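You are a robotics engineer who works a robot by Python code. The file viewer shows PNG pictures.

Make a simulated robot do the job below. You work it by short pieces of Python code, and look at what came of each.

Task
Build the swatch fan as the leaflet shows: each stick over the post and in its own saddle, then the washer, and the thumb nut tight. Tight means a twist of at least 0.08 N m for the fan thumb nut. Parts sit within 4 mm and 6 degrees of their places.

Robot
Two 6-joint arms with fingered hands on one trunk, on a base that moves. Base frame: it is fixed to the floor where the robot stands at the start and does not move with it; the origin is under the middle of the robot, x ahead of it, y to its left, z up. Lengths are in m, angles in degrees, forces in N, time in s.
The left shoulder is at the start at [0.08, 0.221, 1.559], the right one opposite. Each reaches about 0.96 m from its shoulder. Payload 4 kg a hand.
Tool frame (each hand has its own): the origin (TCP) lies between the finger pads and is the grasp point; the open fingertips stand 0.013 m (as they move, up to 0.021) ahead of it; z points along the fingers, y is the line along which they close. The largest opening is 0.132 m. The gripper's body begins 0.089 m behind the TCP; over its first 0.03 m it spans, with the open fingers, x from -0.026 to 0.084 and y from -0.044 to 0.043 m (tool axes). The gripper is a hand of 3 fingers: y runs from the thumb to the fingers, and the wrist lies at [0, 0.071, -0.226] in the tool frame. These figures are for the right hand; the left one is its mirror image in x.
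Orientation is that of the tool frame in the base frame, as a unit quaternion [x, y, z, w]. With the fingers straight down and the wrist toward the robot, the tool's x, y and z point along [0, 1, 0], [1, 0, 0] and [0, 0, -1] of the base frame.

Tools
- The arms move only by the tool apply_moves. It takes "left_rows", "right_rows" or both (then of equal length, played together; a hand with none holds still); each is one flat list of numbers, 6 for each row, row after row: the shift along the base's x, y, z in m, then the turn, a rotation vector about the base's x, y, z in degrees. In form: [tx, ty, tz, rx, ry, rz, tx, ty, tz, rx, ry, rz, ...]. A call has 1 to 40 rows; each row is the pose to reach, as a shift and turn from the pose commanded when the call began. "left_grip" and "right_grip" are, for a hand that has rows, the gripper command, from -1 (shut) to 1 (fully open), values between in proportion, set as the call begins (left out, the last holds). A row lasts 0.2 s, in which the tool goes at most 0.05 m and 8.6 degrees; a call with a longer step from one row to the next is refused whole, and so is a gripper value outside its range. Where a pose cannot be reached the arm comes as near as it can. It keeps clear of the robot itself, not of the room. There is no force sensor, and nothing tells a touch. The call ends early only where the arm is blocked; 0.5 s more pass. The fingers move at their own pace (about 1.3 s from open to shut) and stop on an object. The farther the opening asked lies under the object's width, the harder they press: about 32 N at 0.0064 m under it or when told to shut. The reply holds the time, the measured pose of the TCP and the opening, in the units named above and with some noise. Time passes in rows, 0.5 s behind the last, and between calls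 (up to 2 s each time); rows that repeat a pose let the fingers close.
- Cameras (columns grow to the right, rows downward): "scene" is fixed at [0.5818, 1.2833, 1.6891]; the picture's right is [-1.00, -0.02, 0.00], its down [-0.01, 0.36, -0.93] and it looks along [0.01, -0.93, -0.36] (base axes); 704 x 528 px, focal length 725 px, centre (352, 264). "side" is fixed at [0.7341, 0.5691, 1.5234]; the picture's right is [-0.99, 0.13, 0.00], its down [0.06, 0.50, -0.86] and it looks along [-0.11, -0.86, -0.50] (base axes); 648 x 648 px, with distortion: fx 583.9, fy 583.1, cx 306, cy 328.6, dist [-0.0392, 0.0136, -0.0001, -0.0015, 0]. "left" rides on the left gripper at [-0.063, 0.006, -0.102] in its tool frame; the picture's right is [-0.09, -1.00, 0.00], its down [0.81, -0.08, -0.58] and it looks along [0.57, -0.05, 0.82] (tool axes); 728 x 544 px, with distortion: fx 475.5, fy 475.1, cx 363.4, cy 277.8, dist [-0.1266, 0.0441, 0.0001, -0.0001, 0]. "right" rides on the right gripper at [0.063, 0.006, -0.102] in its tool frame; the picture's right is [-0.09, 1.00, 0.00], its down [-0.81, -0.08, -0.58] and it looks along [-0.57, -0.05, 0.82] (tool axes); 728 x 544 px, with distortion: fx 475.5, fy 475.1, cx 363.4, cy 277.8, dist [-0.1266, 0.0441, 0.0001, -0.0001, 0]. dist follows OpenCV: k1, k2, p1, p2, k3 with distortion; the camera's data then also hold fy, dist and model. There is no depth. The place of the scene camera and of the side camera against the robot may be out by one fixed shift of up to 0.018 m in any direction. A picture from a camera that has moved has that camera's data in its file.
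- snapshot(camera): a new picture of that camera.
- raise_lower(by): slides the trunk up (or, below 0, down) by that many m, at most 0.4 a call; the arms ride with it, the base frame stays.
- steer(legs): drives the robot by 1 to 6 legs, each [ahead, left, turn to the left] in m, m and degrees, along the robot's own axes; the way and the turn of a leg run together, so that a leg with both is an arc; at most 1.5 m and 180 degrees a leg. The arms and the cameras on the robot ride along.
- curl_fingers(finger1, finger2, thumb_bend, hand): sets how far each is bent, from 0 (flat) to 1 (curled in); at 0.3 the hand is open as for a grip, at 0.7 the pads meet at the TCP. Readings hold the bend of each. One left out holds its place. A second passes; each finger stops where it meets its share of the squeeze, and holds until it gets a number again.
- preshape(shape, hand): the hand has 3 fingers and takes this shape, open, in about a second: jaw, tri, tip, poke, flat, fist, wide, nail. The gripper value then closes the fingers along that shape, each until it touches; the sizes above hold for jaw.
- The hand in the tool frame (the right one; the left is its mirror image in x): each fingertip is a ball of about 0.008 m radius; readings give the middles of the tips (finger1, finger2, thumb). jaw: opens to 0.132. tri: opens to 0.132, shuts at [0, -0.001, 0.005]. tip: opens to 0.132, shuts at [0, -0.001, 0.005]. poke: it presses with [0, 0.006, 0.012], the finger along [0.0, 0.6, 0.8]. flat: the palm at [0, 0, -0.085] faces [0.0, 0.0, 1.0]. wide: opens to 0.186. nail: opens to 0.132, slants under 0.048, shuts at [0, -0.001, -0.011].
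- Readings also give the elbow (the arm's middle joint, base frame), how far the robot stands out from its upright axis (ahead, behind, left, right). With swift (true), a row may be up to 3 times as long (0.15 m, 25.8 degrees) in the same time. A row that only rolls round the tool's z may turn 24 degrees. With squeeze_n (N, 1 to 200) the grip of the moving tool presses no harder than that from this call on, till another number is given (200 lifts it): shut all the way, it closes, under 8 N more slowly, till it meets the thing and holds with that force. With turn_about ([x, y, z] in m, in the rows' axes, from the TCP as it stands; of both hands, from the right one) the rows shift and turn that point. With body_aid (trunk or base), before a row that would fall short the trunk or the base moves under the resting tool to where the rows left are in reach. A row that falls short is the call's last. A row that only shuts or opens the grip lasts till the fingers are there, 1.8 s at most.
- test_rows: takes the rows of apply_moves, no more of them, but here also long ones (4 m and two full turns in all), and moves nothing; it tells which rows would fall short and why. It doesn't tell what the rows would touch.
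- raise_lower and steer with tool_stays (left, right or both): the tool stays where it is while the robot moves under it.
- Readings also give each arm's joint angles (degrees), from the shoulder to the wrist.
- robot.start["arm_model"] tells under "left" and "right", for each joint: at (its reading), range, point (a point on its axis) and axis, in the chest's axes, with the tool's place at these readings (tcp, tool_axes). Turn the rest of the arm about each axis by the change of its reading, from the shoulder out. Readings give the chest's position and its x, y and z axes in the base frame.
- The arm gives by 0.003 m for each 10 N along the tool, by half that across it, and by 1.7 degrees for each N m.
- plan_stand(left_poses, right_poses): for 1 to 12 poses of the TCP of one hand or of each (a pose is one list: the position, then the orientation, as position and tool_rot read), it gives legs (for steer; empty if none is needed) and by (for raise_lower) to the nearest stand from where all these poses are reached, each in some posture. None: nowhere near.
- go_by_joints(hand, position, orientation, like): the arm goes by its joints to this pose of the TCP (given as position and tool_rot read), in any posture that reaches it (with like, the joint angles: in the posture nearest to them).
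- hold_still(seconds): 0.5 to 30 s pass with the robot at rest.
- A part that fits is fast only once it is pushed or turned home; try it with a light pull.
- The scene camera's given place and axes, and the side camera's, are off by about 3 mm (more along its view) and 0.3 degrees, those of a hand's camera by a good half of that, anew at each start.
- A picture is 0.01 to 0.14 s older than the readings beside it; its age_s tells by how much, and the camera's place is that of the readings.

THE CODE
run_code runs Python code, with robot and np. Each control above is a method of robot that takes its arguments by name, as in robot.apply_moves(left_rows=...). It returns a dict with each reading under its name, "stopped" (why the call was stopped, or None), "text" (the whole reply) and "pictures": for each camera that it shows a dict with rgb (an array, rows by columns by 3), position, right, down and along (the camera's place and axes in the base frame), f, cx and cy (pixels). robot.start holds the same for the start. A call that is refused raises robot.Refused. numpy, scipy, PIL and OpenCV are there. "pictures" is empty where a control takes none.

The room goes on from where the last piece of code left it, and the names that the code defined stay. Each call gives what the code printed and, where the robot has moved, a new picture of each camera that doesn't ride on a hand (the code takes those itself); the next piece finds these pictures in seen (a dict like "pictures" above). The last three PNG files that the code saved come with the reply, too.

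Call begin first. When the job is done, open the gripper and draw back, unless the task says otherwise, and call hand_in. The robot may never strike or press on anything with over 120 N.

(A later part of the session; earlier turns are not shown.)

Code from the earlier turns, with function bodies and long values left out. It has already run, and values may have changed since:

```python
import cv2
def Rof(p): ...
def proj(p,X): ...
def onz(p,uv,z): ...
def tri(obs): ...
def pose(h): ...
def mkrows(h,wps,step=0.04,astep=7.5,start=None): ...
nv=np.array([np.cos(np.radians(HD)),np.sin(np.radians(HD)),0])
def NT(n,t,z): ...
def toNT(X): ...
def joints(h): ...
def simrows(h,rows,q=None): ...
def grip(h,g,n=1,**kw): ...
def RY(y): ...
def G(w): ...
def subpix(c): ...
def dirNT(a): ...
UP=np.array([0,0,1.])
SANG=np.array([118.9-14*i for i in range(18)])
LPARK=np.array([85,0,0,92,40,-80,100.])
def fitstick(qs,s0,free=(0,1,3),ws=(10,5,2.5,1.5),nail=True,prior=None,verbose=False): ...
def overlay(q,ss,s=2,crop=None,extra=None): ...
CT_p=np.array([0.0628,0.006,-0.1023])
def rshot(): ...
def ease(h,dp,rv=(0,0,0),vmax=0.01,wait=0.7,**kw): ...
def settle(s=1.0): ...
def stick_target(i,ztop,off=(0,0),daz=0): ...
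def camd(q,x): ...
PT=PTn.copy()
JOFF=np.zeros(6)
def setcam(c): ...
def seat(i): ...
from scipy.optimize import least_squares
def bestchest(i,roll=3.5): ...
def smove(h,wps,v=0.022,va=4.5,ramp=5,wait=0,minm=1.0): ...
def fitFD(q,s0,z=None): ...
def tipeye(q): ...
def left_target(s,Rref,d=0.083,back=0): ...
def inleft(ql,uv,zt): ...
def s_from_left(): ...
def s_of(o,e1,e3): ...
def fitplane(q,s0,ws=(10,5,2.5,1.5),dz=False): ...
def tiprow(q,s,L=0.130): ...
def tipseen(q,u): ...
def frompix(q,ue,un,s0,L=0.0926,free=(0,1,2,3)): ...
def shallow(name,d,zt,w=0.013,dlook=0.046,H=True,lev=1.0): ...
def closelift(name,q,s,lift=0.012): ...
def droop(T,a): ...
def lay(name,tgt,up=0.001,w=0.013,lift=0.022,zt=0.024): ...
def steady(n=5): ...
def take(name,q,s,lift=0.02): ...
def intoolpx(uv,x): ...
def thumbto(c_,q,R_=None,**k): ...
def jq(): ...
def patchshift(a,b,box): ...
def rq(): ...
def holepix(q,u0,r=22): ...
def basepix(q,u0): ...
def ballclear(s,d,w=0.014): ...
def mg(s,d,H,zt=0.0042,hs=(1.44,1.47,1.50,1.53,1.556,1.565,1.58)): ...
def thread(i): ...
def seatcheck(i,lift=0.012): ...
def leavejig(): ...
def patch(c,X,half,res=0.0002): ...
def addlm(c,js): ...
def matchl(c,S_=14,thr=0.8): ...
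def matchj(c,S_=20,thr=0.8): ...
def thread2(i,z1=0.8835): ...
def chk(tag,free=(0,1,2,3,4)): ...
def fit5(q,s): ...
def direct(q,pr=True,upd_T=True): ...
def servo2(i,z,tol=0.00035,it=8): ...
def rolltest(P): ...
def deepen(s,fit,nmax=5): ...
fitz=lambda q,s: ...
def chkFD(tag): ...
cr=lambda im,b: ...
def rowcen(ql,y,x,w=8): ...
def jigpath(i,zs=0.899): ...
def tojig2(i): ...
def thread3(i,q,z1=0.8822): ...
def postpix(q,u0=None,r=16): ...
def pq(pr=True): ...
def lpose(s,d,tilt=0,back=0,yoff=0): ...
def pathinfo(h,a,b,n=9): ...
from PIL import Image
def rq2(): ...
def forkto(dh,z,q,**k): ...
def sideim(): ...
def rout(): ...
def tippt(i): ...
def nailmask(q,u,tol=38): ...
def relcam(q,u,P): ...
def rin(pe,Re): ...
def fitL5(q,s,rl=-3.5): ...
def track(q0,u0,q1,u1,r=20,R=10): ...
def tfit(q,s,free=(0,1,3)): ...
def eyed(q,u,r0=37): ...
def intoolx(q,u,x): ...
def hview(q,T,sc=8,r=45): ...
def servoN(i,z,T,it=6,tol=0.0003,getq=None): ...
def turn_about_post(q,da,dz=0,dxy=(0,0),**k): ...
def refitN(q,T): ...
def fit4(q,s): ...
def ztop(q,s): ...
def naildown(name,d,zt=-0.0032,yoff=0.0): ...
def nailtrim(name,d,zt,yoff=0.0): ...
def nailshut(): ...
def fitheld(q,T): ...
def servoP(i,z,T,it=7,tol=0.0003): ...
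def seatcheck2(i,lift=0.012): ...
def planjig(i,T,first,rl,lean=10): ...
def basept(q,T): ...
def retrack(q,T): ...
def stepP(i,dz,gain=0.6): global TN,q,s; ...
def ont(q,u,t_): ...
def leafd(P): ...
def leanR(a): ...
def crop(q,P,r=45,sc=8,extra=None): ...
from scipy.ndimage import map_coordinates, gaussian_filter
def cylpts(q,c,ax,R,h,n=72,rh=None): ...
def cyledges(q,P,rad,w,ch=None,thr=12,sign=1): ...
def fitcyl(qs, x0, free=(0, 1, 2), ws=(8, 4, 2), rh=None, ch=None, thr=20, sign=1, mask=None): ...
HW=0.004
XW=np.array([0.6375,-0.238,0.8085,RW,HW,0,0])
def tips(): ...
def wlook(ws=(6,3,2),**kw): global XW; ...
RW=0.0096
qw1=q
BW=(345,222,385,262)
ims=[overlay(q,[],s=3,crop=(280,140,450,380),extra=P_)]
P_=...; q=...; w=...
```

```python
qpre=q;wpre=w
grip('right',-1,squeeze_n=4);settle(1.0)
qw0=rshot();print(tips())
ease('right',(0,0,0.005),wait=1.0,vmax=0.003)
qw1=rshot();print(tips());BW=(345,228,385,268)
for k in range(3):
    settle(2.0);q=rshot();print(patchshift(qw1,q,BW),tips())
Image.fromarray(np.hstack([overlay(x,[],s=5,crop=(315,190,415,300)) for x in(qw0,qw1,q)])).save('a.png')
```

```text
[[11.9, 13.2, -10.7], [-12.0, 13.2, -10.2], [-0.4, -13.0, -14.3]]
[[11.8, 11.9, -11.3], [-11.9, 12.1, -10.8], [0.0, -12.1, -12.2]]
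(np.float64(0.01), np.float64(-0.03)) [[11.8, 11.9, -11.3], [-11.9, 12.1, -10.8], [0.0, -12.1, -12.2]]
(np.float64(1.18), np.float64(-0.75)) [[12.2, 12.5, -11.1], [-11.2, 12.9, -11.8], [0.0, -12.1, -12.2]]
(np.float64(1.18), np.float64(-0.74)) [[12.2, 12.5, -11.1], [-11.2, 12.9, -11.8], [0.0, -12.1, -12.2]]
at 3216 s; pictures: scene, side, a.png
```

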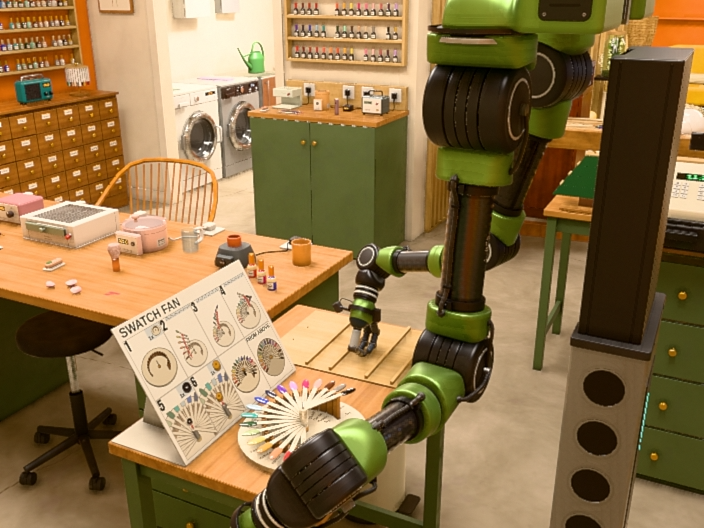

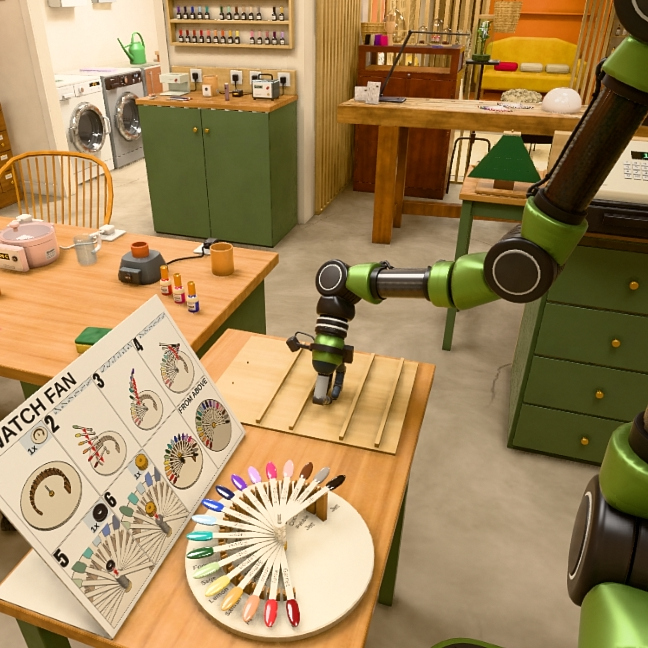

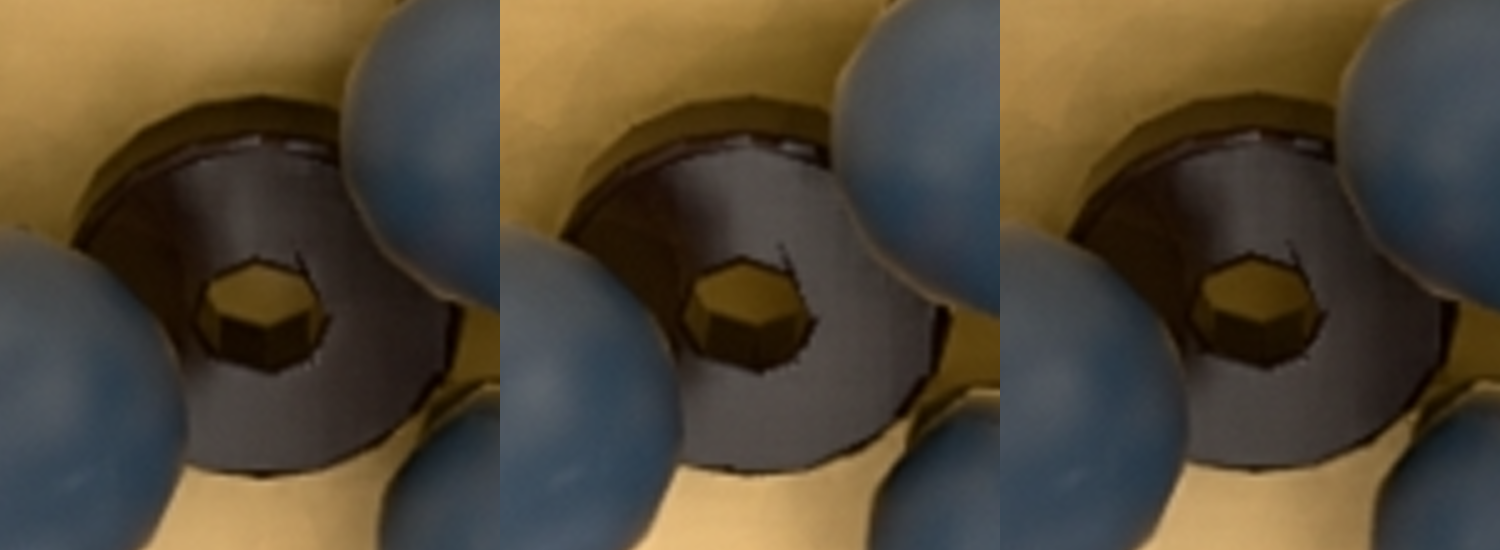

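```python
print(LPARK if 'LPARK' in globals() else None, toNT(pose('left')[0]), joints('left'), CT_p, JOFF)
```

```text
[ 85.   0.   0.  92.  40. -80. 100.] [0.3649 0.844  0.9458] [ 84.8  -0.1   0.  100.1  39.4 -85.9 105.2] [ 0.0628  0.006  -0.1023] [-0.0009  0.0029  0.0005 -0.      0.002  -0.0012]
at 3216 s; pictures: none, as the robot has not moved
```

```python
def toolq(q):
    c=dict(q);c['position']=q['TR'].T@(q['position']-q['tp']);R=q['TR'].T@Rof(q);c['right'],c['down'],c['along']=R.T;return c
def whold(q,w0,ws=(4,2,1.5),R=None,h=None,rh=0.003,free=(0,1)):
    R=R or RW;h=h or HW;c=toolq(q);w=np.array(w0,float);ax=np.array([0,0,-1.]);free=list(free)
    for ww in ws:
        P,rad=cylpts(c,w,ax,R,h,rh=rh);ang=np.degrees(np.arctan2(rad[:,1],rad[:,0]));outer=np.arange(len(P))<72
        use=np.where(outer,((ang>-65)&(ang<25))|(np.abs(ang)>160)|(ang>135),True)
        e,nn,ok=cyledges(c,P,rad,ww,None,8);ok&=use
        def f(y):
            t=w.copy();t[free]=y*1e-3;return ((proj(c,cylpts(c,t,ax,R,h,rh=rh)[0])-e)*nn).sum(1)[ok]
        so=least_squares(f,w[free]*1e3,loss='cauchy',f_scale=0.5);w[free]=so.x*1e-3
    return w,round(float(np.median(np.abs(f(so.x)))),2),int(ok.sum())
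def wpts(q,w,R=None,h=None): return cylpts(q,q['tp']+q['TR']@w,-q['TR'][:,2],R or RW,h or HW,rh=0.003)[0]
WH,mad,n_=whold(q,[0.0005,0,-0.0058]);print(WH*1000,mad,n_)
for x in(qpre,qw0,qw1): print(whold(x,[0.0005,0,-0.0058]))
p0,R0=pose('right')
wps=[(NT(0.664,0.02,0.822),RY(-90)),(NT(0.655,0.07,0.86),RY(-90)),(NT(0.64,0.12,0.895),RY(-90)),(NT(0.60,0.24,0.897),RY(-90)),(NT(0.577,0.3096,0.897),RY(-90))]
print(simrows('right',mkrows('right',wps,0.02,4,start=pose('right')))[0])
smove('right',wps,v=0.02,wait=0.8)
qA=pq();print(whold(qA,WH),tips(),joints('right'))
Image.fromarray(overlay(qA,[stick_target(17,0.8695)],s=2,extra=np.vstack([wpts(qA,WH),PT]))).save('a.png')
```

```text
[-0.3378  0.6622 -5.8   ] 0.34 43
(array([ 0.0002, -0.0003, -0.0058]), 0.19, 46)
(array([-0.0006,  0.0007, -0.0058]), 0.22, 45)
(array([-0.0005,  0.0003, -0.0058]), 0.29, 43)
27.3452567448999
post pix [346.8  23.8] score 65 off [-3.2  -0.02  0.  ]
(array([-0.0001,  0.0008, -0.0058]), 0.75, 51) [[12.4, 12.6, -10.3], [-12.5, 12.4, -9.8], [0.0, -12.1, -12.2]] [-36.7   3.1   0.   88.7  33.7 -68.7 120.9]
at 3222 s; pictures: scene, side, a.png
```

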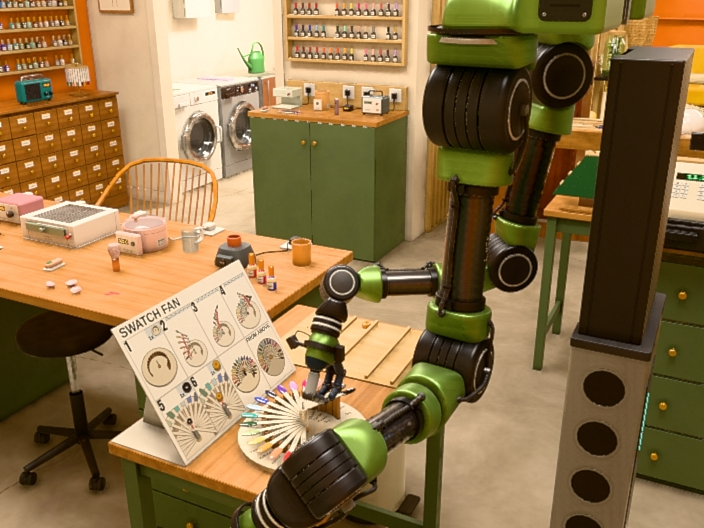

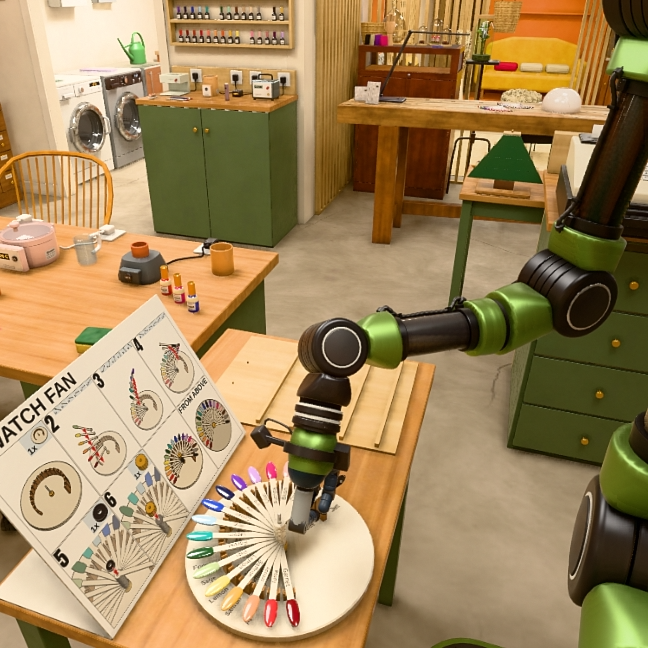

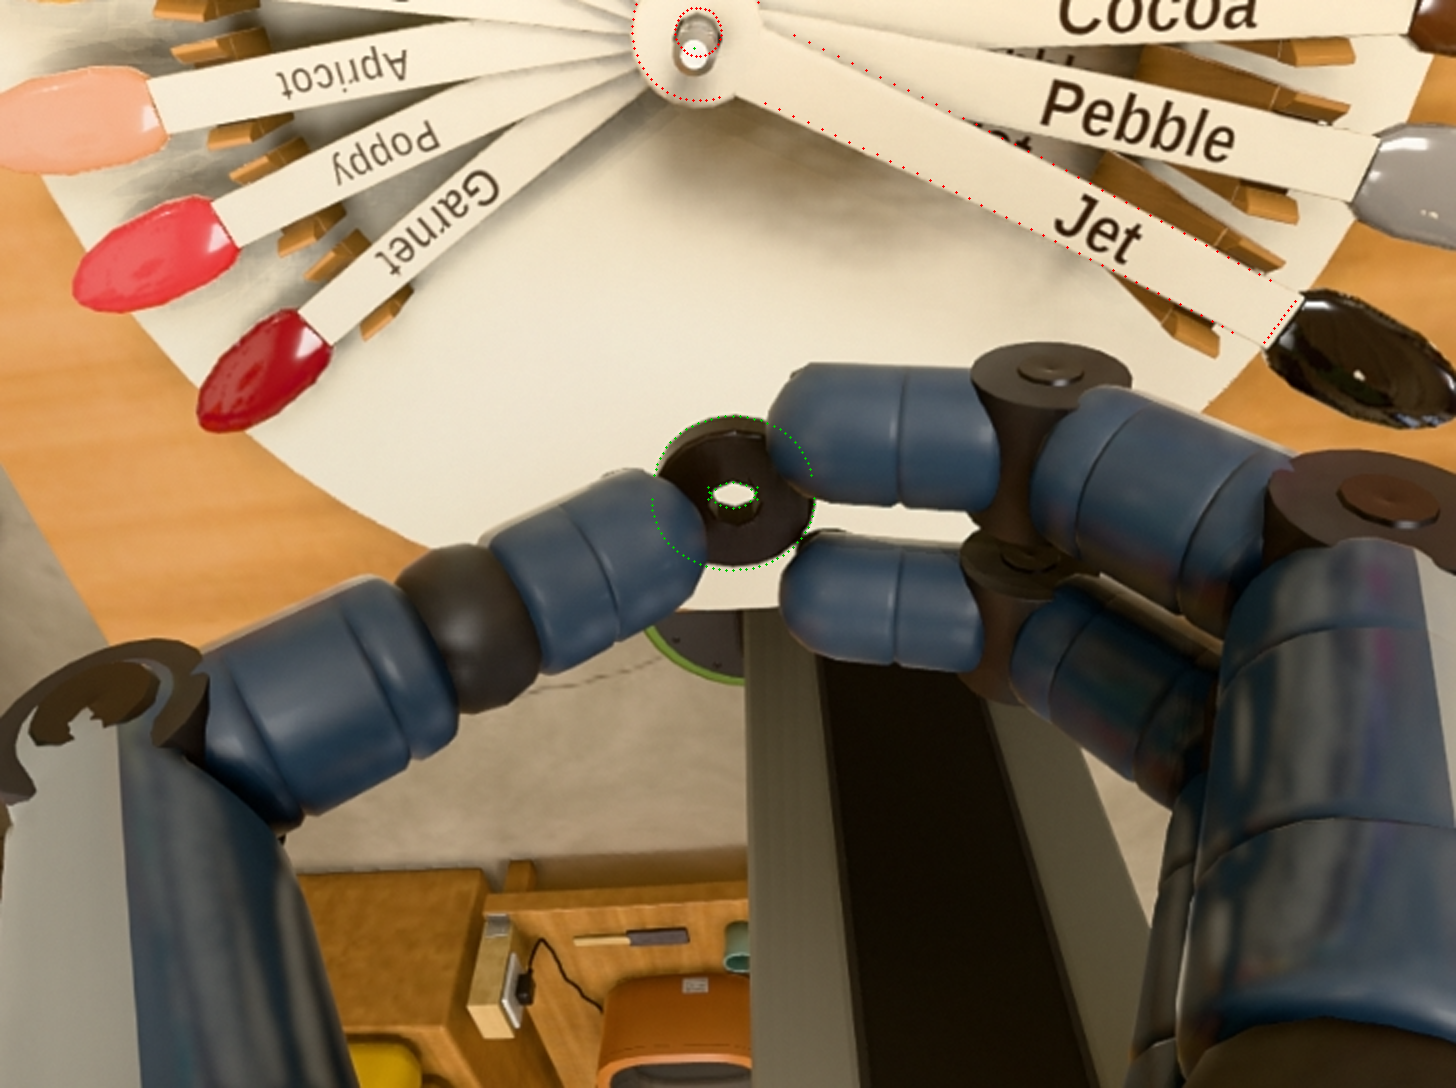

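```python
Image.fromarray(np.hstack([overlay(x,[],s=6,crop=(315,190,415,300),extra=wpts(x,WH)) for x in(q,qA)]+[overlay(qA,[],s=12,crop=(325,0,375,55),extra=[PT])])).save('a.png')
print(whold(qA,WH,free=(0,1,2)))
```

```text
(array([-0.0011,  0.0007, -0.0041]), 0.24, 48)
at 3222 s; pictures: a.png
```

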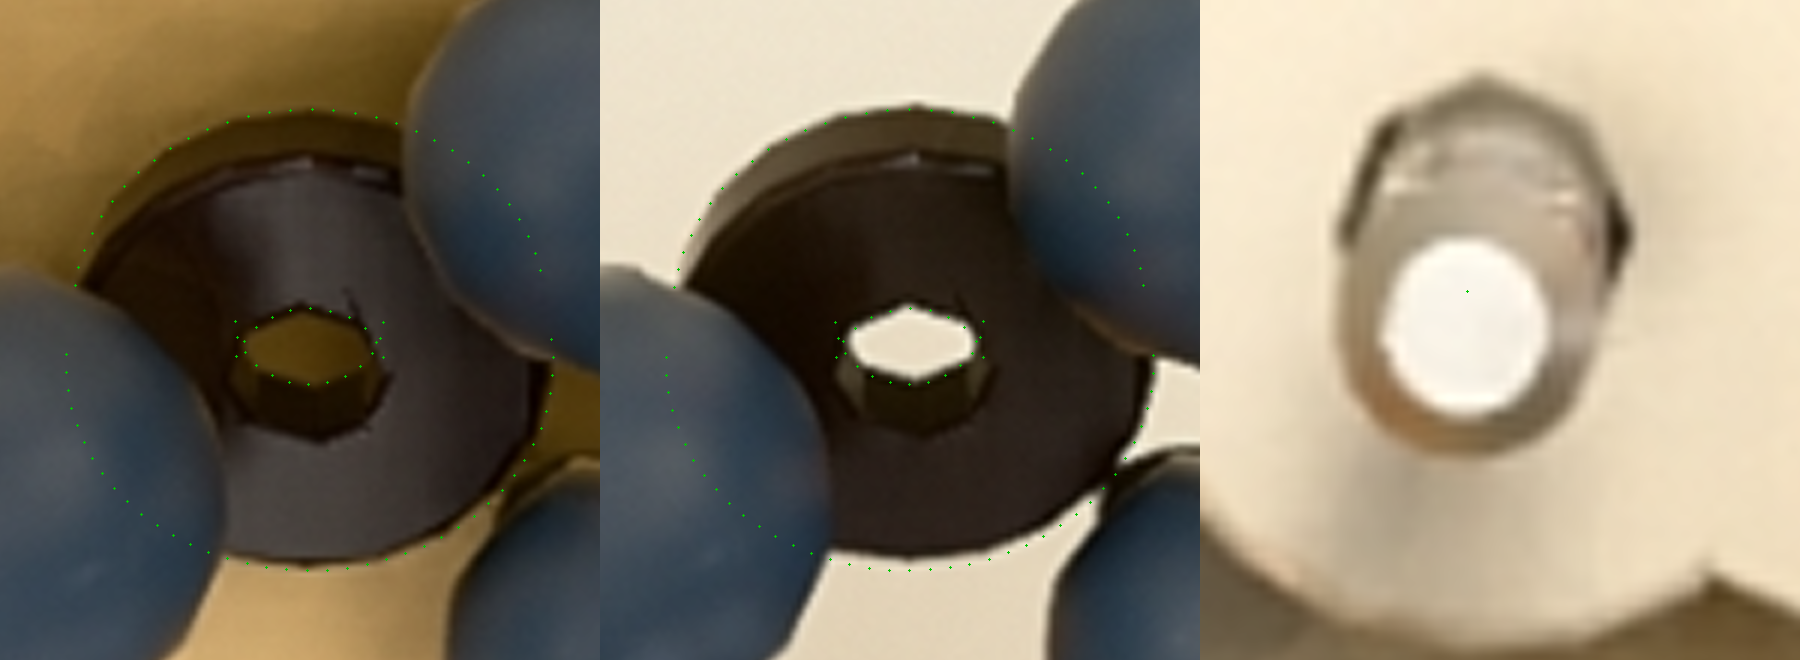

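```python
def shifted(q,dp):
    c=dict(q);c['position']=q['position']+dp;c['tp']=q['tp']+dp;return c
QS=[];US=[]
OFF=np.zeros(3)
def grab(r=14):
    global OFF
    q=shifted(rq(),OFF);u,v=postpix(q,r=r);dp=onz(q,u[None],PT[2])[0]-PT
    print(toNT(q['tp']),'post',u.round(1),'%.0f'%v,(toNT(dp)*1000).round(2),tips()[0])
    return q,u,v,dp
q,u,v,dp=grab(28);OFF-=dp
q,u,v,dp=grab();QS.append(q);US.append(u)
for k in range(3):
    ease('right',nv*0.010,wait=0.8,vmax=0.005);q,u,v,dp=grab();QS.append(q);US.append(u)
Image.fromarray(np.hstack([overlay(q_,[],s=8,crop=(int(u_[0])-22,max(0,int(u_[1])-25),int(u_[0])+22,max(0,int(u_[1])-25)+50),extra=onz(q_,u_[None],PT[2])) for q_,u_ in zip(QS,US)])).save('b.png')
Image.fromarray(overlay(q,[stick_target(17,0.8695)],s=2,extra=np.vstack([wpts(q,WH),PT]))).save('a.png')
```

```text
[0.575  0.3109 0.8975] post [346.8  26. ] 90 [-3.65  0.03  0.  ] [12.4, 12.6, -10.3]
[0.5786 0.3108 0.8975] post [346.9  26.4] 92 [-0.08 -0.02  0.  ] [12.4, 12.6, -10.3]
[0.5904 0.3117 0.8988] post [365.1  82.9] 37 [-1.06 -1.77  0.  ] [12.4, 12.6, -10.3]
[0.6008 0.3118 0.8988] post [368.4 118.2] 21 [ 1.03 -1.7   0.  ] [12.4, 12.6, -10.3]
[0.6103 0.3114 0.8971] post [361.  148.9] 21 [3.6  0.41 0.  ] [12.4, 12.6, -10.3]
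at 3228 s; pictures: scene, side, b.png, a.png
```

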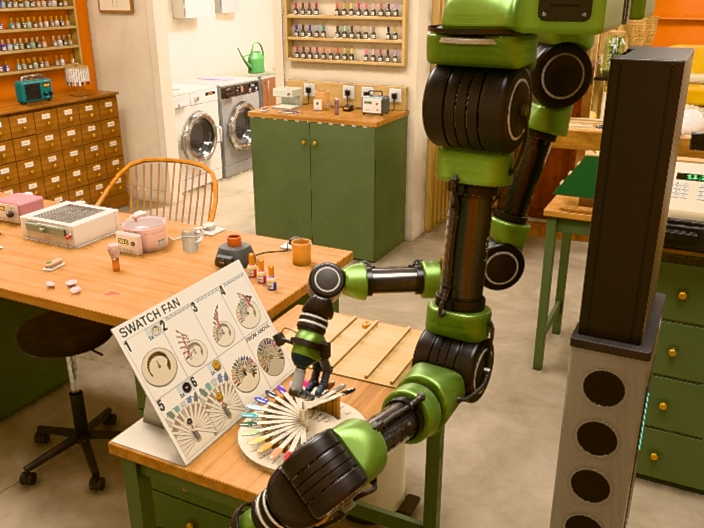

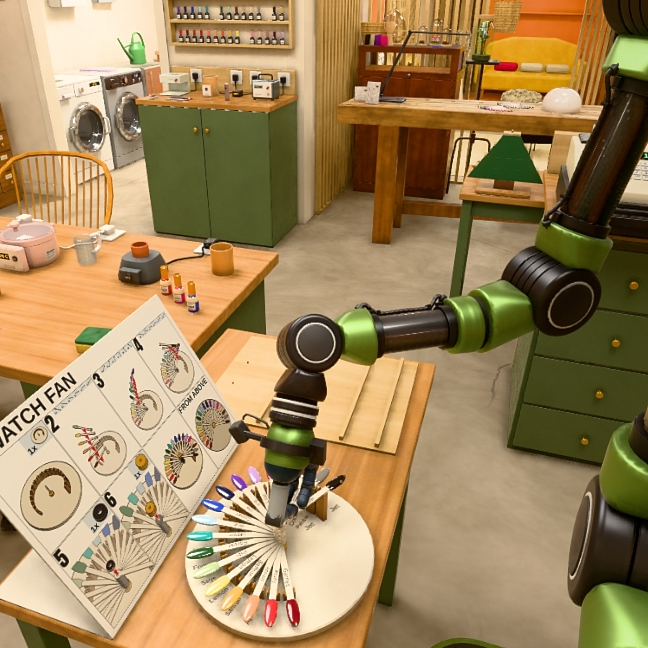

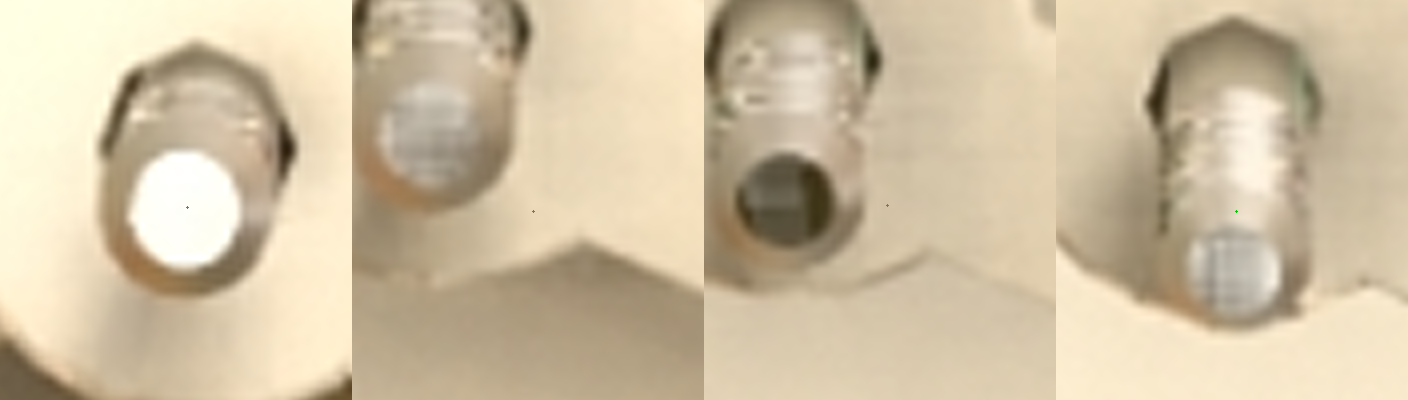

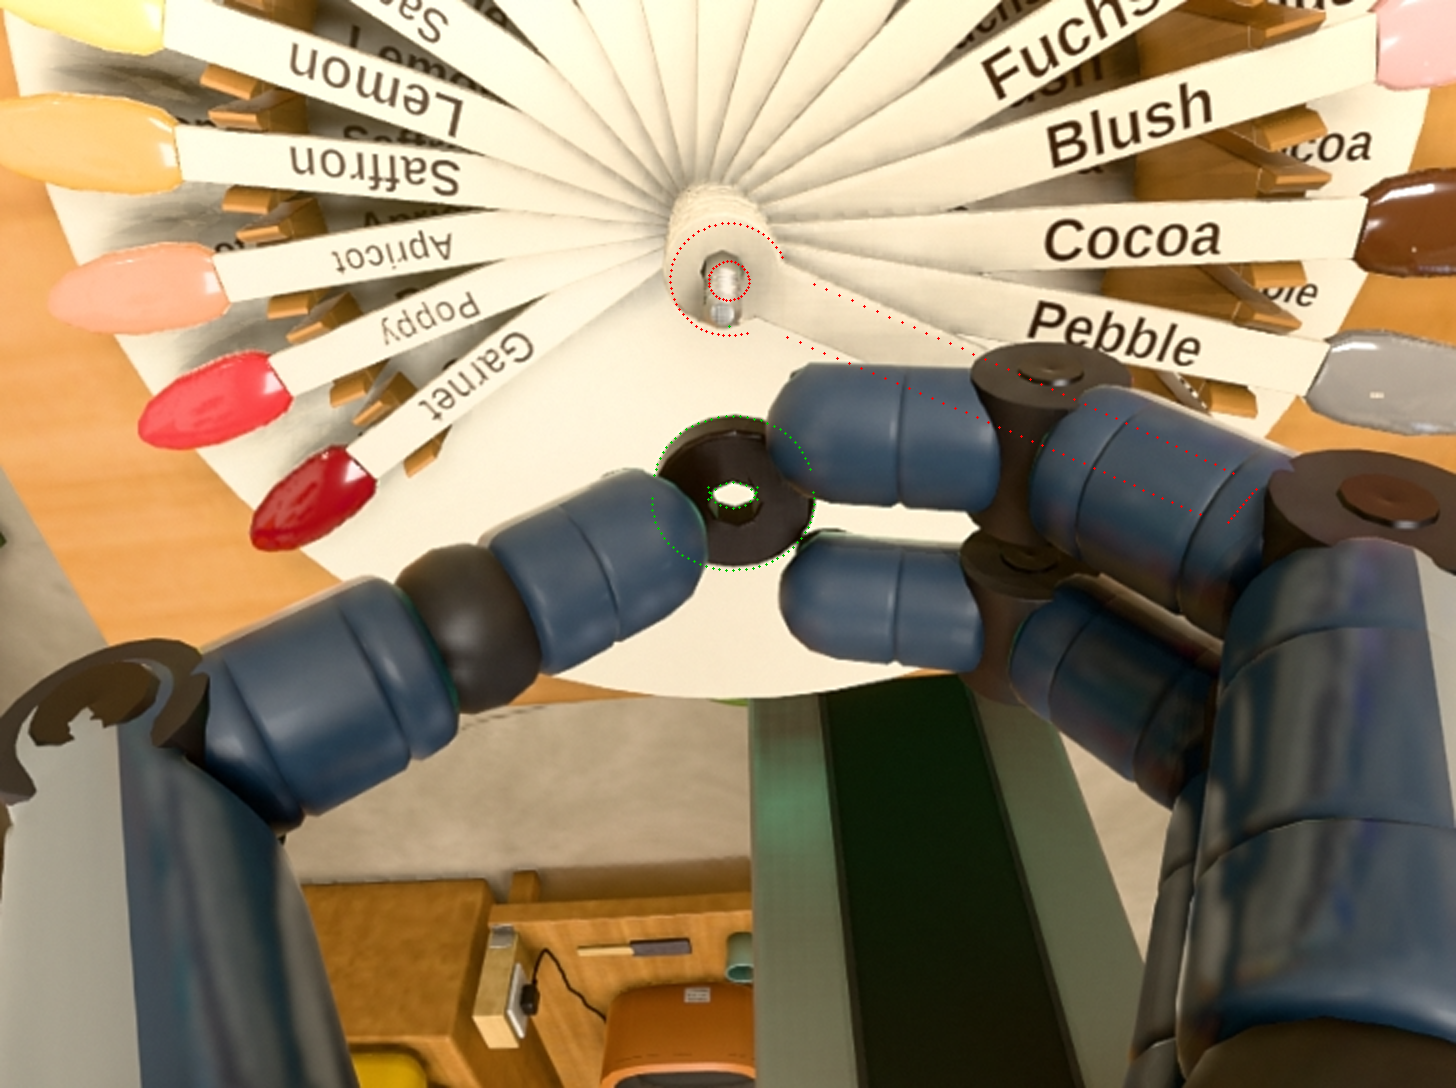

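```python
US=[np.array(u) for u in((346.6,26.75),(352.25,73.25),(355.6,117.5),(int(US[3][0])-22+21.75,156.5))]
def gray(q):
    if '_g' not in q: q['_g']=gaussian_filter(cv2.cvtColor(q['rgb'],cv2.COLOR_RGB2GRAY).astype(np.float32),0.5)
    return q['_g']
PS=0.0002
def rect(q,X,az,a,b):
    ex,ey=dirNT(az),dirNT(az+90);I,J=np.mgrid[-b:b+1,-a:a+1]
    u=proj(q,X+J.reshape(-1,1)*PS*ex+I.reshape(-1,1)*PS*ey)
    return map_coordinates(gray(q),[u[:,1],u[:,0]],order=1,cval=np.nan).reshape(I.shape).astype(np.float32)
def pmatch(q,F,R=15,thr=0.85):
    I=rect(q,F['X'],F['az'],F['a']+R,F['b']+R)
    if np.isnan(I[R-2:-R+2,R-2:-R+2]).any(): return None
    I=np.nan_to_num(I,nan=float(np.nanmean(I)))
    sp=subpix(cv2.matchTemplate(I,F['T'],cv2.TM_CCOEFF_NORMED))
    if sp is None or sp[2]<thr: return None
    return proj(q,F['X']+(sp[0]-R)*PS*dirNT(F['az'])+(sp[1]-R)*PS*dirNT(F['az']+90))[0]
def mkfeats(q,idx,rs=(0.053,0.061,0.069)):
    Fs=[]
    for i in idx:
        for r in rs:
            X=PT+dirNT(SANG[i])*r;X[2]=seat(i)+0.0024;F=dict(i=i,r=r,X=X,X0=X.copy(),az=SANG[i],a=20,b=13)
            T=rect(q,X,F['az'],20,13)
            if np.isnan(T).any() or T.std()<18 or np.percentile(T,75)<170: continue
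            F['T']=T;Fs.append(F)
    return Fs
# start: put each camera so that the post top is seen at PT
Q0=[shifted(q_,-(onz(q_,u_[None],PT[2])[0]-PT)) for q_,u_ in zip(QS,US)]
FS=mkfeats(Q0[3],[0,1,2,3,4,13,14,15,16]);print([(F['i'],F['r']) for F in FS])
OB=[[pmatch(q_,F) for F in FS] for q_ in Q0];print([sum(o is not None for o in ob) for ob in OB])
for q_,ob in zip(Q0,OB): print([(F['i'],(o-proj(q_,F['X'])[0]).round(1).tolist()) for F,o in zip(FS,ob) if o is not None][::2])
Image.fromarray(overlay(Q0[3],[stick_target(j,seat(j)+0.0024) for j in(0,2,4,14,15,16)],s=2,extra=np.array([F['X'] for F in FS]+[PT]))).save('a.png')
```

```text
[(0, 0.053), (0, 0.061), (0, 0.069), (1, 0.053), (1, 0.061), (1, 0.069), (2, 0.053), (2, 0.061), (2, 0.069), (3, 0.053), (3, 0.061), (3, 0.069), (4, 0.053), (4, 0.061), (4, 0.069), (13, 0.053), (14, 0.053), (14, 0.061), (14, 0.069), (15, 0.053), (15, 0.061), (15, 0.069), (16, 0.053), (16, 0.061), (16, 0.069)]
[12, 18, 20, 25]
[(0, [-0.3, -1.1]), (0, [-0.4, -1.1]), (1, [-0.3, -1.2]), (2, [-0.4, -1.3]), (2, [-0.5, -1.3]), (16, [0.4, -1.3])]
[(0, [-0.5, -0.4]), (0, [-0.7, -0.3]), (1, [-0.7, -0.5]), (2, [-0.8, -0.8]), (2, [-1.0, -0.6]), (3, [-1.0, -1.0]), (15, [1.5, -1.0]), (15, [1.9, -1.3]), (16, [1.5, -0.7])]
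[(0, [-0.9, -0.1]), (0, [-1.2, 0.2]), (1, [-1.5, -0.2]), (2, [-1.5, -0.6]), (2, [-1.9, -0.4]), (3, [-2.0, -1.1]), (14, [2.9, -1.6]), (15, [2.8, -0.8]), (15, [3.5, -0.9]), (16, [2.9, -0.2])]
[(0, [-0.0, -0.0]), (0, [-0.0, -0.0]), (1, [-0.0, 0.0]), (2, [-0.0, -0.0]), (2, [-0.0, -0.0]), (3, [0.0, -0.0]), (4, [0.0, -0.0]), (4, [0.0, -0.0]), (14, [0.0, -0.0]), (14, [0.0, -0.0]), (15, [0.0, -0.0]), (16, [0.0, -0.0]), (16, [0.0, -0.0])]
at 3228 s; pictures: a.png
```

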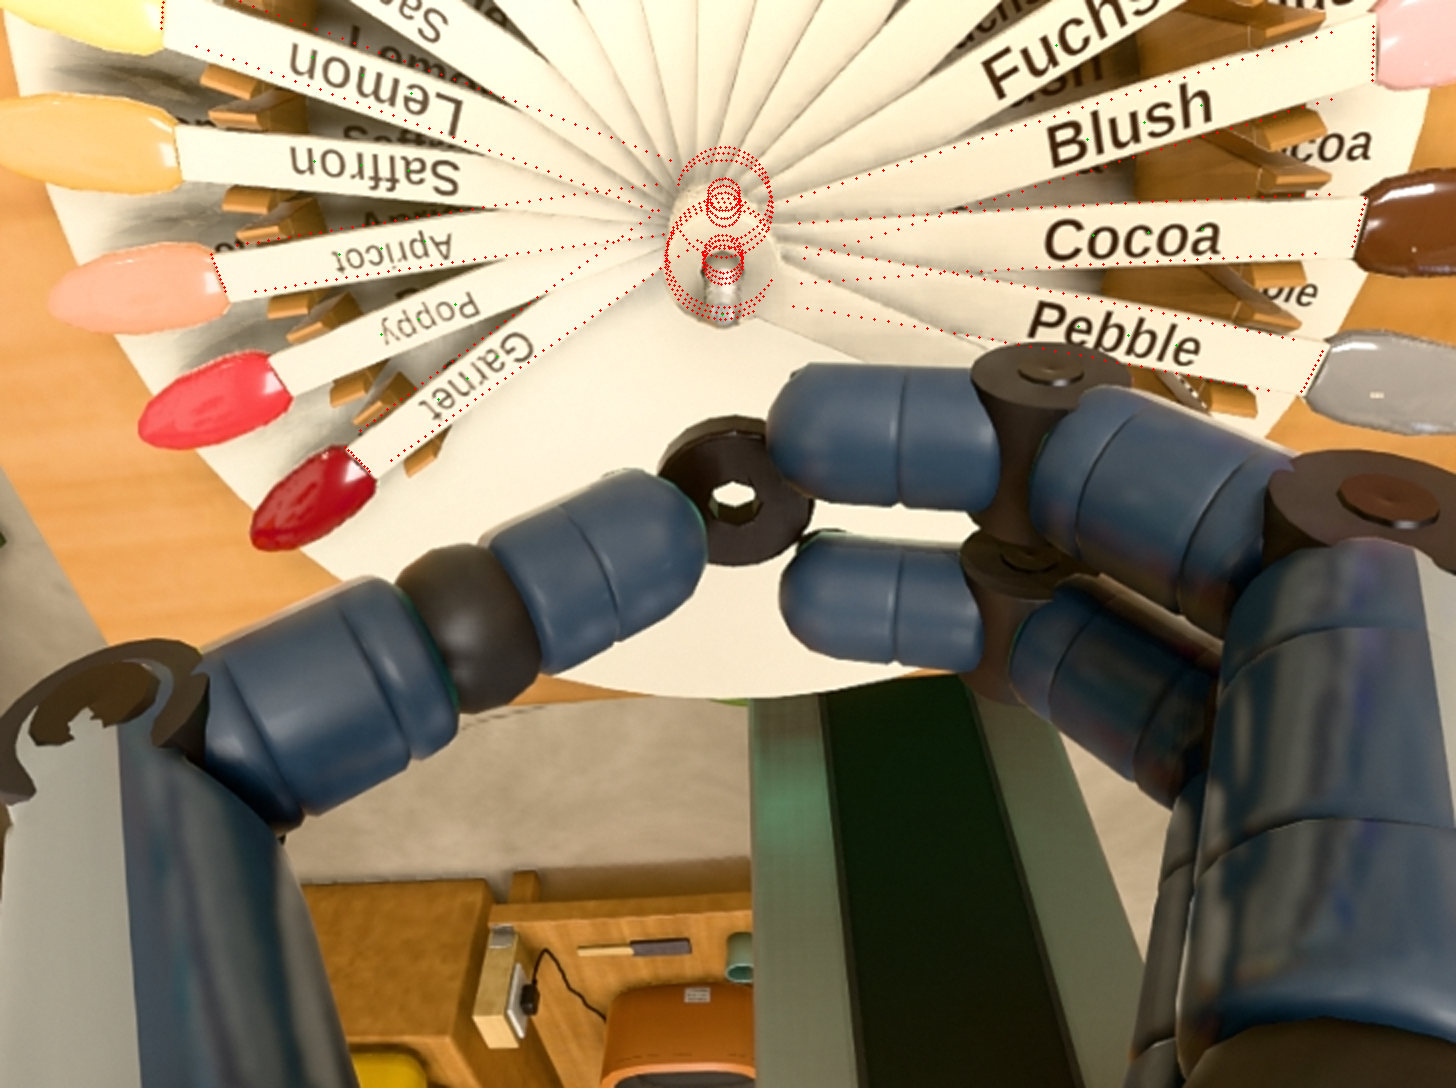

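```python
def camx(q,x): return setcam(camd(q,np.r_[x[:3]*1e-3,np.radians(x[3:6])]))
zz=[]
for j in(0,1,2,3,14,15,16):
    s_,i_=fitstick(Q0[3],stick_target(j,seat(j)+0.0024),free=(2,3),ws=(4,2,1.5));zz.append(s_[2]-seat(j)-0.0024);print(j,round(zz[-1]*1000,2),round(s_[3]-SANG[j],2),i_['n'],end=' | ')
dz3=-np.median(zz);print('dz',dz3)
def ba(Q,US,FS,OB,zref=None):
    nc=len(Q);nf=len(FS)
    def f(x):
        C=x[:6*nc].reshape(nc,6);X=np.array([F['X0'] for F in FS])+x[6*nc:].reshape(nf,3)*1e-3;r=[]
        for k in range(nc):
            c=camd(Q[k],np.r_[C[k,:3]*1e-3,np.radians(C[k,3:])]);m=[j for j in range(nf) if OB[k][j] is not None]
            r.append(((proj(c,X[m])-np.array([OB[k][j] for j in m]))/0.15).ravel())
            if US[k] is not None: r.append((proj(c,PT)[0]-US[k])/0.3)
            r.append(C[k,3:]/0.1);r.append(C[k,:3]/3)
        r.append(x[6*nc:].reshape(nf,3)[:,2]/0.7);r.append(x[6*nc:].reshape(nf,3)[:,:2].ravel()/1.5)
        if zref: r.append([(C[zref[0],2]-zref[1]*1e3)/0.3])
        return np.concatenate(r)
    so=least_squares(f,np.zeros(6*nc+3*nf),loss='soft_l1');x=so.x
    C=x[:6*nc].reshape(nc,6);D=x[6*nc:].reshape(nf,3)
    return C,D,np.median(np.abs(f(x)))
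C,D,m=ba(Q0,US,FS,OB,(3,dz3));print(C.round(2),m);print([(F['i'],round(d[2],1)) for F,d in zip(FS,D)])
for F,d in zip(FS,D): F['X']=F['X0']+d*1e-3
Q1=[camx(q_,c) for q_,c in zip(Q0,C)];print([toNT(q_['tp']).round(4) for q_ in Q1]);print([(proj(q_,PT)[0]-u_).round(2) for q_,u_ in zip(Q1,US)])
```

```text
0 0.43 0.64 [2, 3, 62, 10] | 1 0.32 0.03 [2, 4, 60, 10] | 2 0.02 0.74 [5, 3, 67, 10] | 3 -0.24 0.65 [7, 2, 64, 10] | 14 -1.75 0.04 [12, 8, 60, 0] | 15 0.65 -0.33 [7, 8, 62, 10] | 16 1.0 0.5 [11, 18, 52, 10] | dz -0.0003174621289582925
[[ 0.03  0.05 -0.36  0.02  0.08  0.02]
 [-0.19  0.13 -1.03  0.01  0.   -0.01]
 [-0.44  0.25 -1.96  0.03 -0.01 -0.01]
 [-0.05  0.02 -0.15 -0.03 -0.05  0.01]] 0.08985937780968295
[(0, np.float64(-0.0)), (0, np.float64(0.0)), (0, np.float64(-0.0)), (1, np.float64(-0.0)), (1, np.float64(-0.0)), (1, np.float64(0.0)), (2, np.float64(0.0)), (2, np.float64(0.1)), (2, np.float64(0.1)), (3, np.float64(0.0)), (3, np.float64(-0.0)), (3, np.float64(0.1)), (4, np.float64(-0.0)), (4, np.float64(-0.0)), (4, np.float64(-0.0)), (13, np.float64(-0.0)), (14, np.float64(0.0)), (14, np.float64(0.0)), (14, np.float64(-0.0)), (15, np.float64(-0.0)), (15, np.float64(0.1)), (15, np.float64(0.3)), (16, np.float64(0.1)), (16, np.float64(0.1)), (16, np.float64(0.3))]
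[array([0.5786, 0.3108, 0.8972]), array([0.5887, 0.3109, 0.8978]), array([0.5988, 0.3105, 0.8968]), array([0.6087, 0.3107, 0.8969])]
[array([-0.02, -0.6 ]), array([ 0.02, -0.18]), array([0.05, 0.27]), array([-0.05,  0.52])]
at 3228 s; pictures: none, as the robot has not moved
```

```python
PP,res=tri(list(zip(Q1,US)));print(toNT(PP),res)
LAST={}
def fq(R=18):
    q=shifted(rq(),OFF2);q.pop('_g',None)
    x=np.zeros(6)
    for it in range(2):
        c=camx(q,x);ob=[pmatch(c,F,R=R if it==0 else 6,thr=0.8) for F in FS];m=[j for j,o in enumerate(ob) if o is not None]
        assert len(m)>=6,len(m)
        X=np.array([FS[j]['X'] for j in m]);U=np.array([ob[j] for j in m])
        f=lambda x: np.r_[((proj(camd(q,np.r_[x[:3]*1e-3,np.radians(x[3:])]),X)-U)/0.15).ravel(),x[3:]/0.08]
        x=least_squares(f,x,loss='cauchy').x
    c=camx(q,x);c['nf']=len(m);c['res']=float(np.median(np.abs(f(x)))*0.15);c['x']=x;return c
OFF2=OFF+np.mean([a['tp']-b['tp'] for a,b in zip(Q1,QS)],0)
def werr(q):
    global WH
    w,mad,n_=whold(q,WH)
    if np.abs(w-WH).max()<0.001: WH=w
    c=q['tp']+q['TR']@(WH+np.array([0,0,HW]));e=toNT(PP-c)
    print('feat %d %.2f'%(q['nf'],q['res']),q['x'].round(2),'WH',(WH*1000).round(2),mad,'err n,t %.2f %.2f  gap %.2f'%(e[0]*1000,e[1]*1000,-e[2]*1000),np.array(tips())[:,1]);return PP-c
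WH=np.array([-0.0003,0.0008,-0.0055])
q=fq();e=werr(q)
ease('right',e+UP*0.006,wait=0.8,vmax=0.004)
q=fq();e=werr(q)
Image.fromarray(overlay(q,[],s=2,extra=np.vstack([wpts(q,WH),PP]+[F['X'] for F in FS]))).save('a.png')
```

```text
[0.6253 0.3096 0.8851] [array([ 0., -0.]), array([ 0., -0.]), array([0., 0.]), array([-0.1, -0. ])]
feat 25 0.01 [-0.3   0.18  0.7  -0.02 -0.04  0.  ] WH [-0.28  0.85 -5.5 ] 0.49 err n,t 16.93 -0.20  gap 13.27 [ 12.6  12.4 -12.1]
feat 21 0.02 [-0.75  0.26  0.33 -0.01 -0.08  0.03] WH [-0.28  0.78 -5.5 ] 0.51 err n,t 0.32 0.02  gap 6.42 [ 12.6  12.4 -12.1]
at 3231 s; pictures: scene, side, a.png
```

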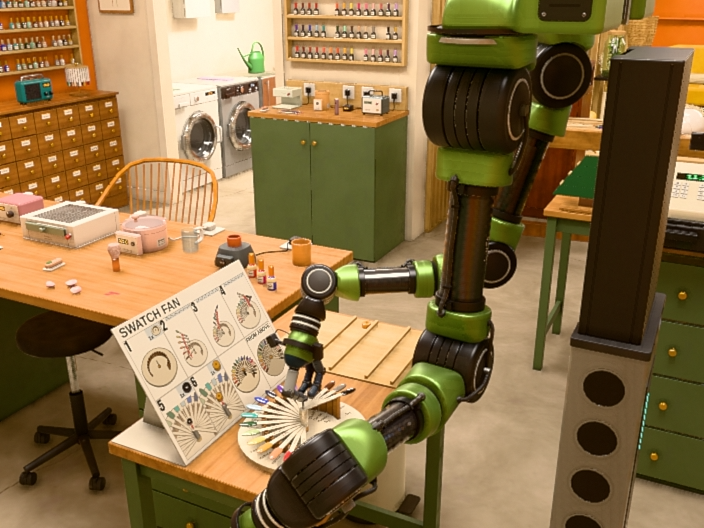

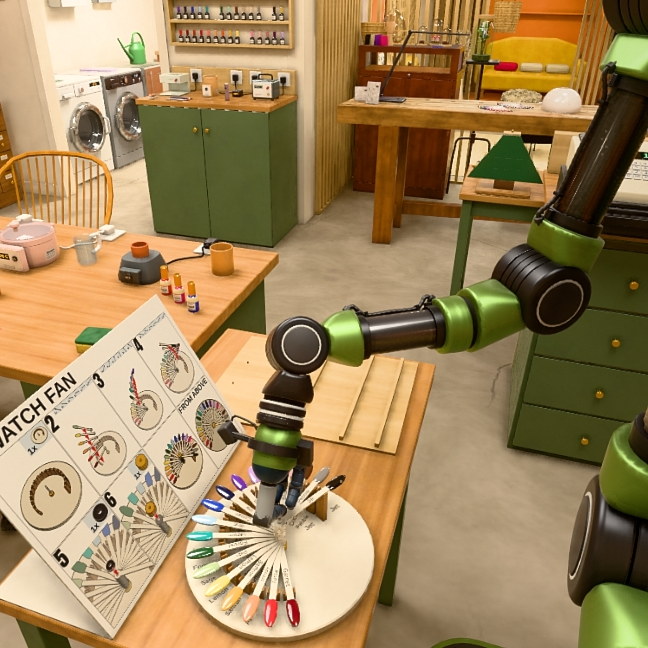

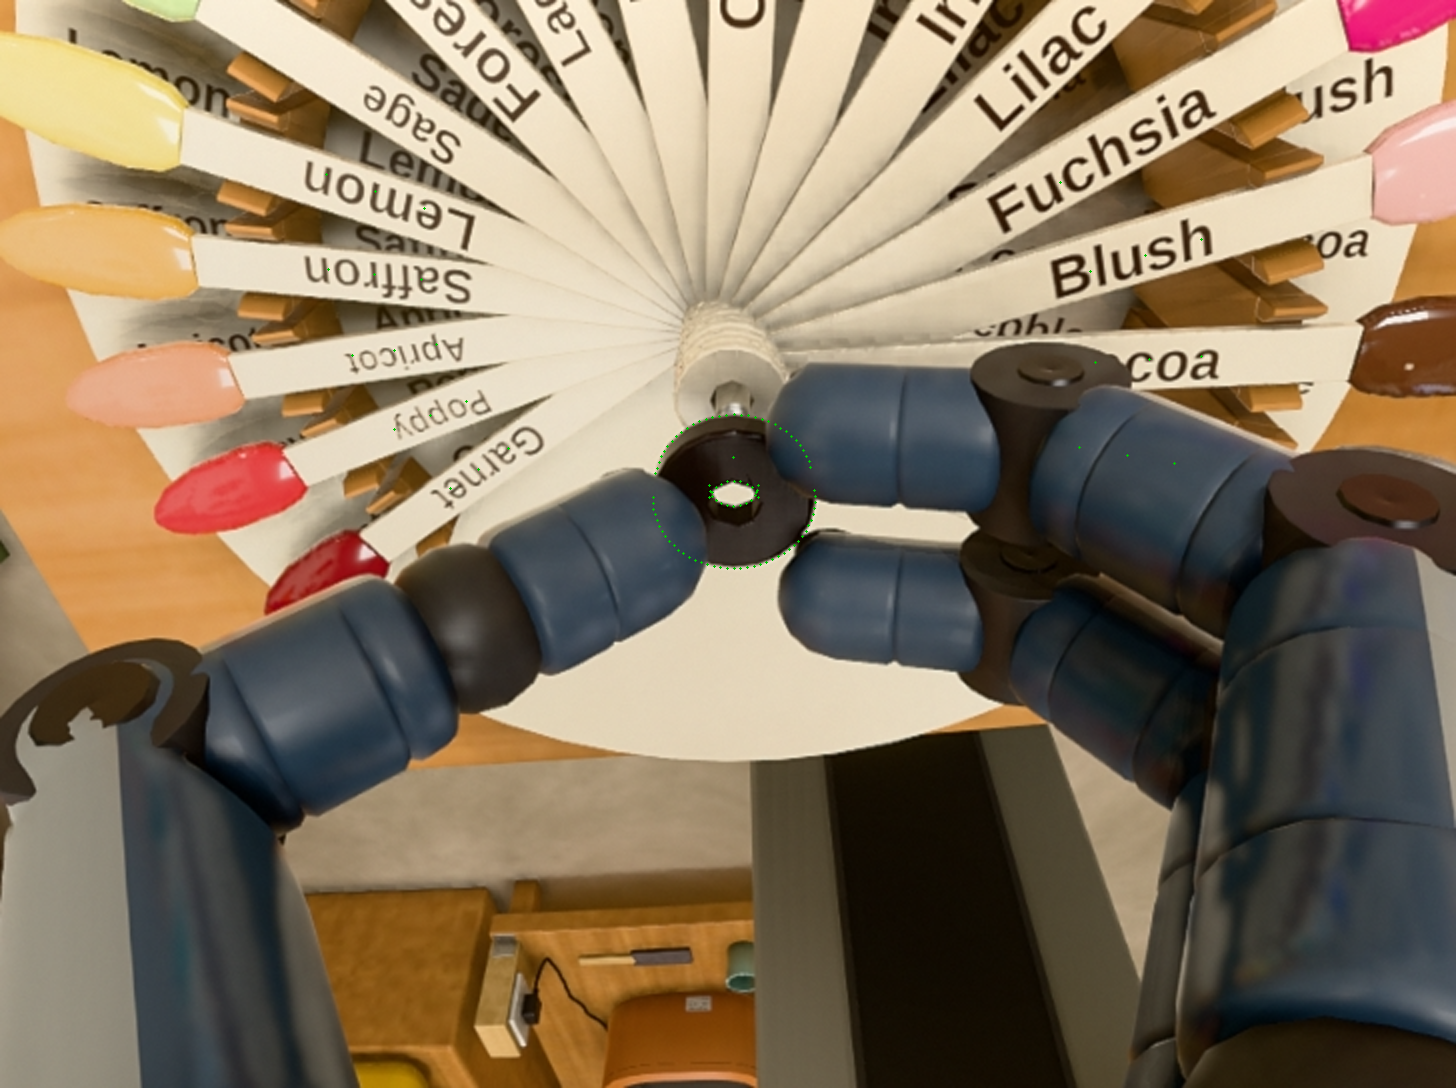

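```python
FS+=mkfeats(q,[5,6,12],rs=(0.053,0.061))+mkfeats(q,[13],rs=(0.061,0.069));print(len(FS))
ims=[]
def postring(q,P=None):
    P=PP if P is None else P
    a=np.linspace(0,2*np.pi,16,endpoint=False);return np.array([P+0.0016*np.array([np.cos(x),np.sin(x),0]) for x in a]+[P])
def wstep(dz,gain=0.6):
    global q,e
    ease('right',np.r_[e[:2]*gain,dz],wait=0.7,vmax=0.003);q=fq();e=werr(q)
    ims.append(overlay(q,[],s=6,crop=(327,195,407,295),extra=postring(q)))
wstep(-0.003);wstep(e[2]+0.0015)
for k in range(3):
    if np.linalg.norm(e[:2])<0.0003: break
    wstep(0)
Image.fromarray(np.hstack(ims[-3:])).save('a.png')
```

```text
32
feat 28 0.02 [ 0.09 -1.2   0.27  0.01 -0.11 -0.02] WH [-0.3   0.73 -5.5 ] 0.61 err n,t 0.17 -0.05  gap 3.14 [ 12.6  12.4 -12.1]
feat 28 0.02 [-0.34 -0.39  0.28 -0.15 -0.04  0.03] WH [-0.39  0.65 -5.5 ] 0.6 err n,t -0.22 0.28  gap 2.47 [ 12.6  12.4 -12.1]
feat 28 0.02 [ 0.07 -1.18 -0.27 -0.07 -0.02 -0.04] WH [-0.24  0.78 -5.5 ] 0.46 err n,t 0.27 -0.05  gap 2.20 [ 12.6  12.4 -12.1]
at 3235 s; pictures: scene, side, a.png
```

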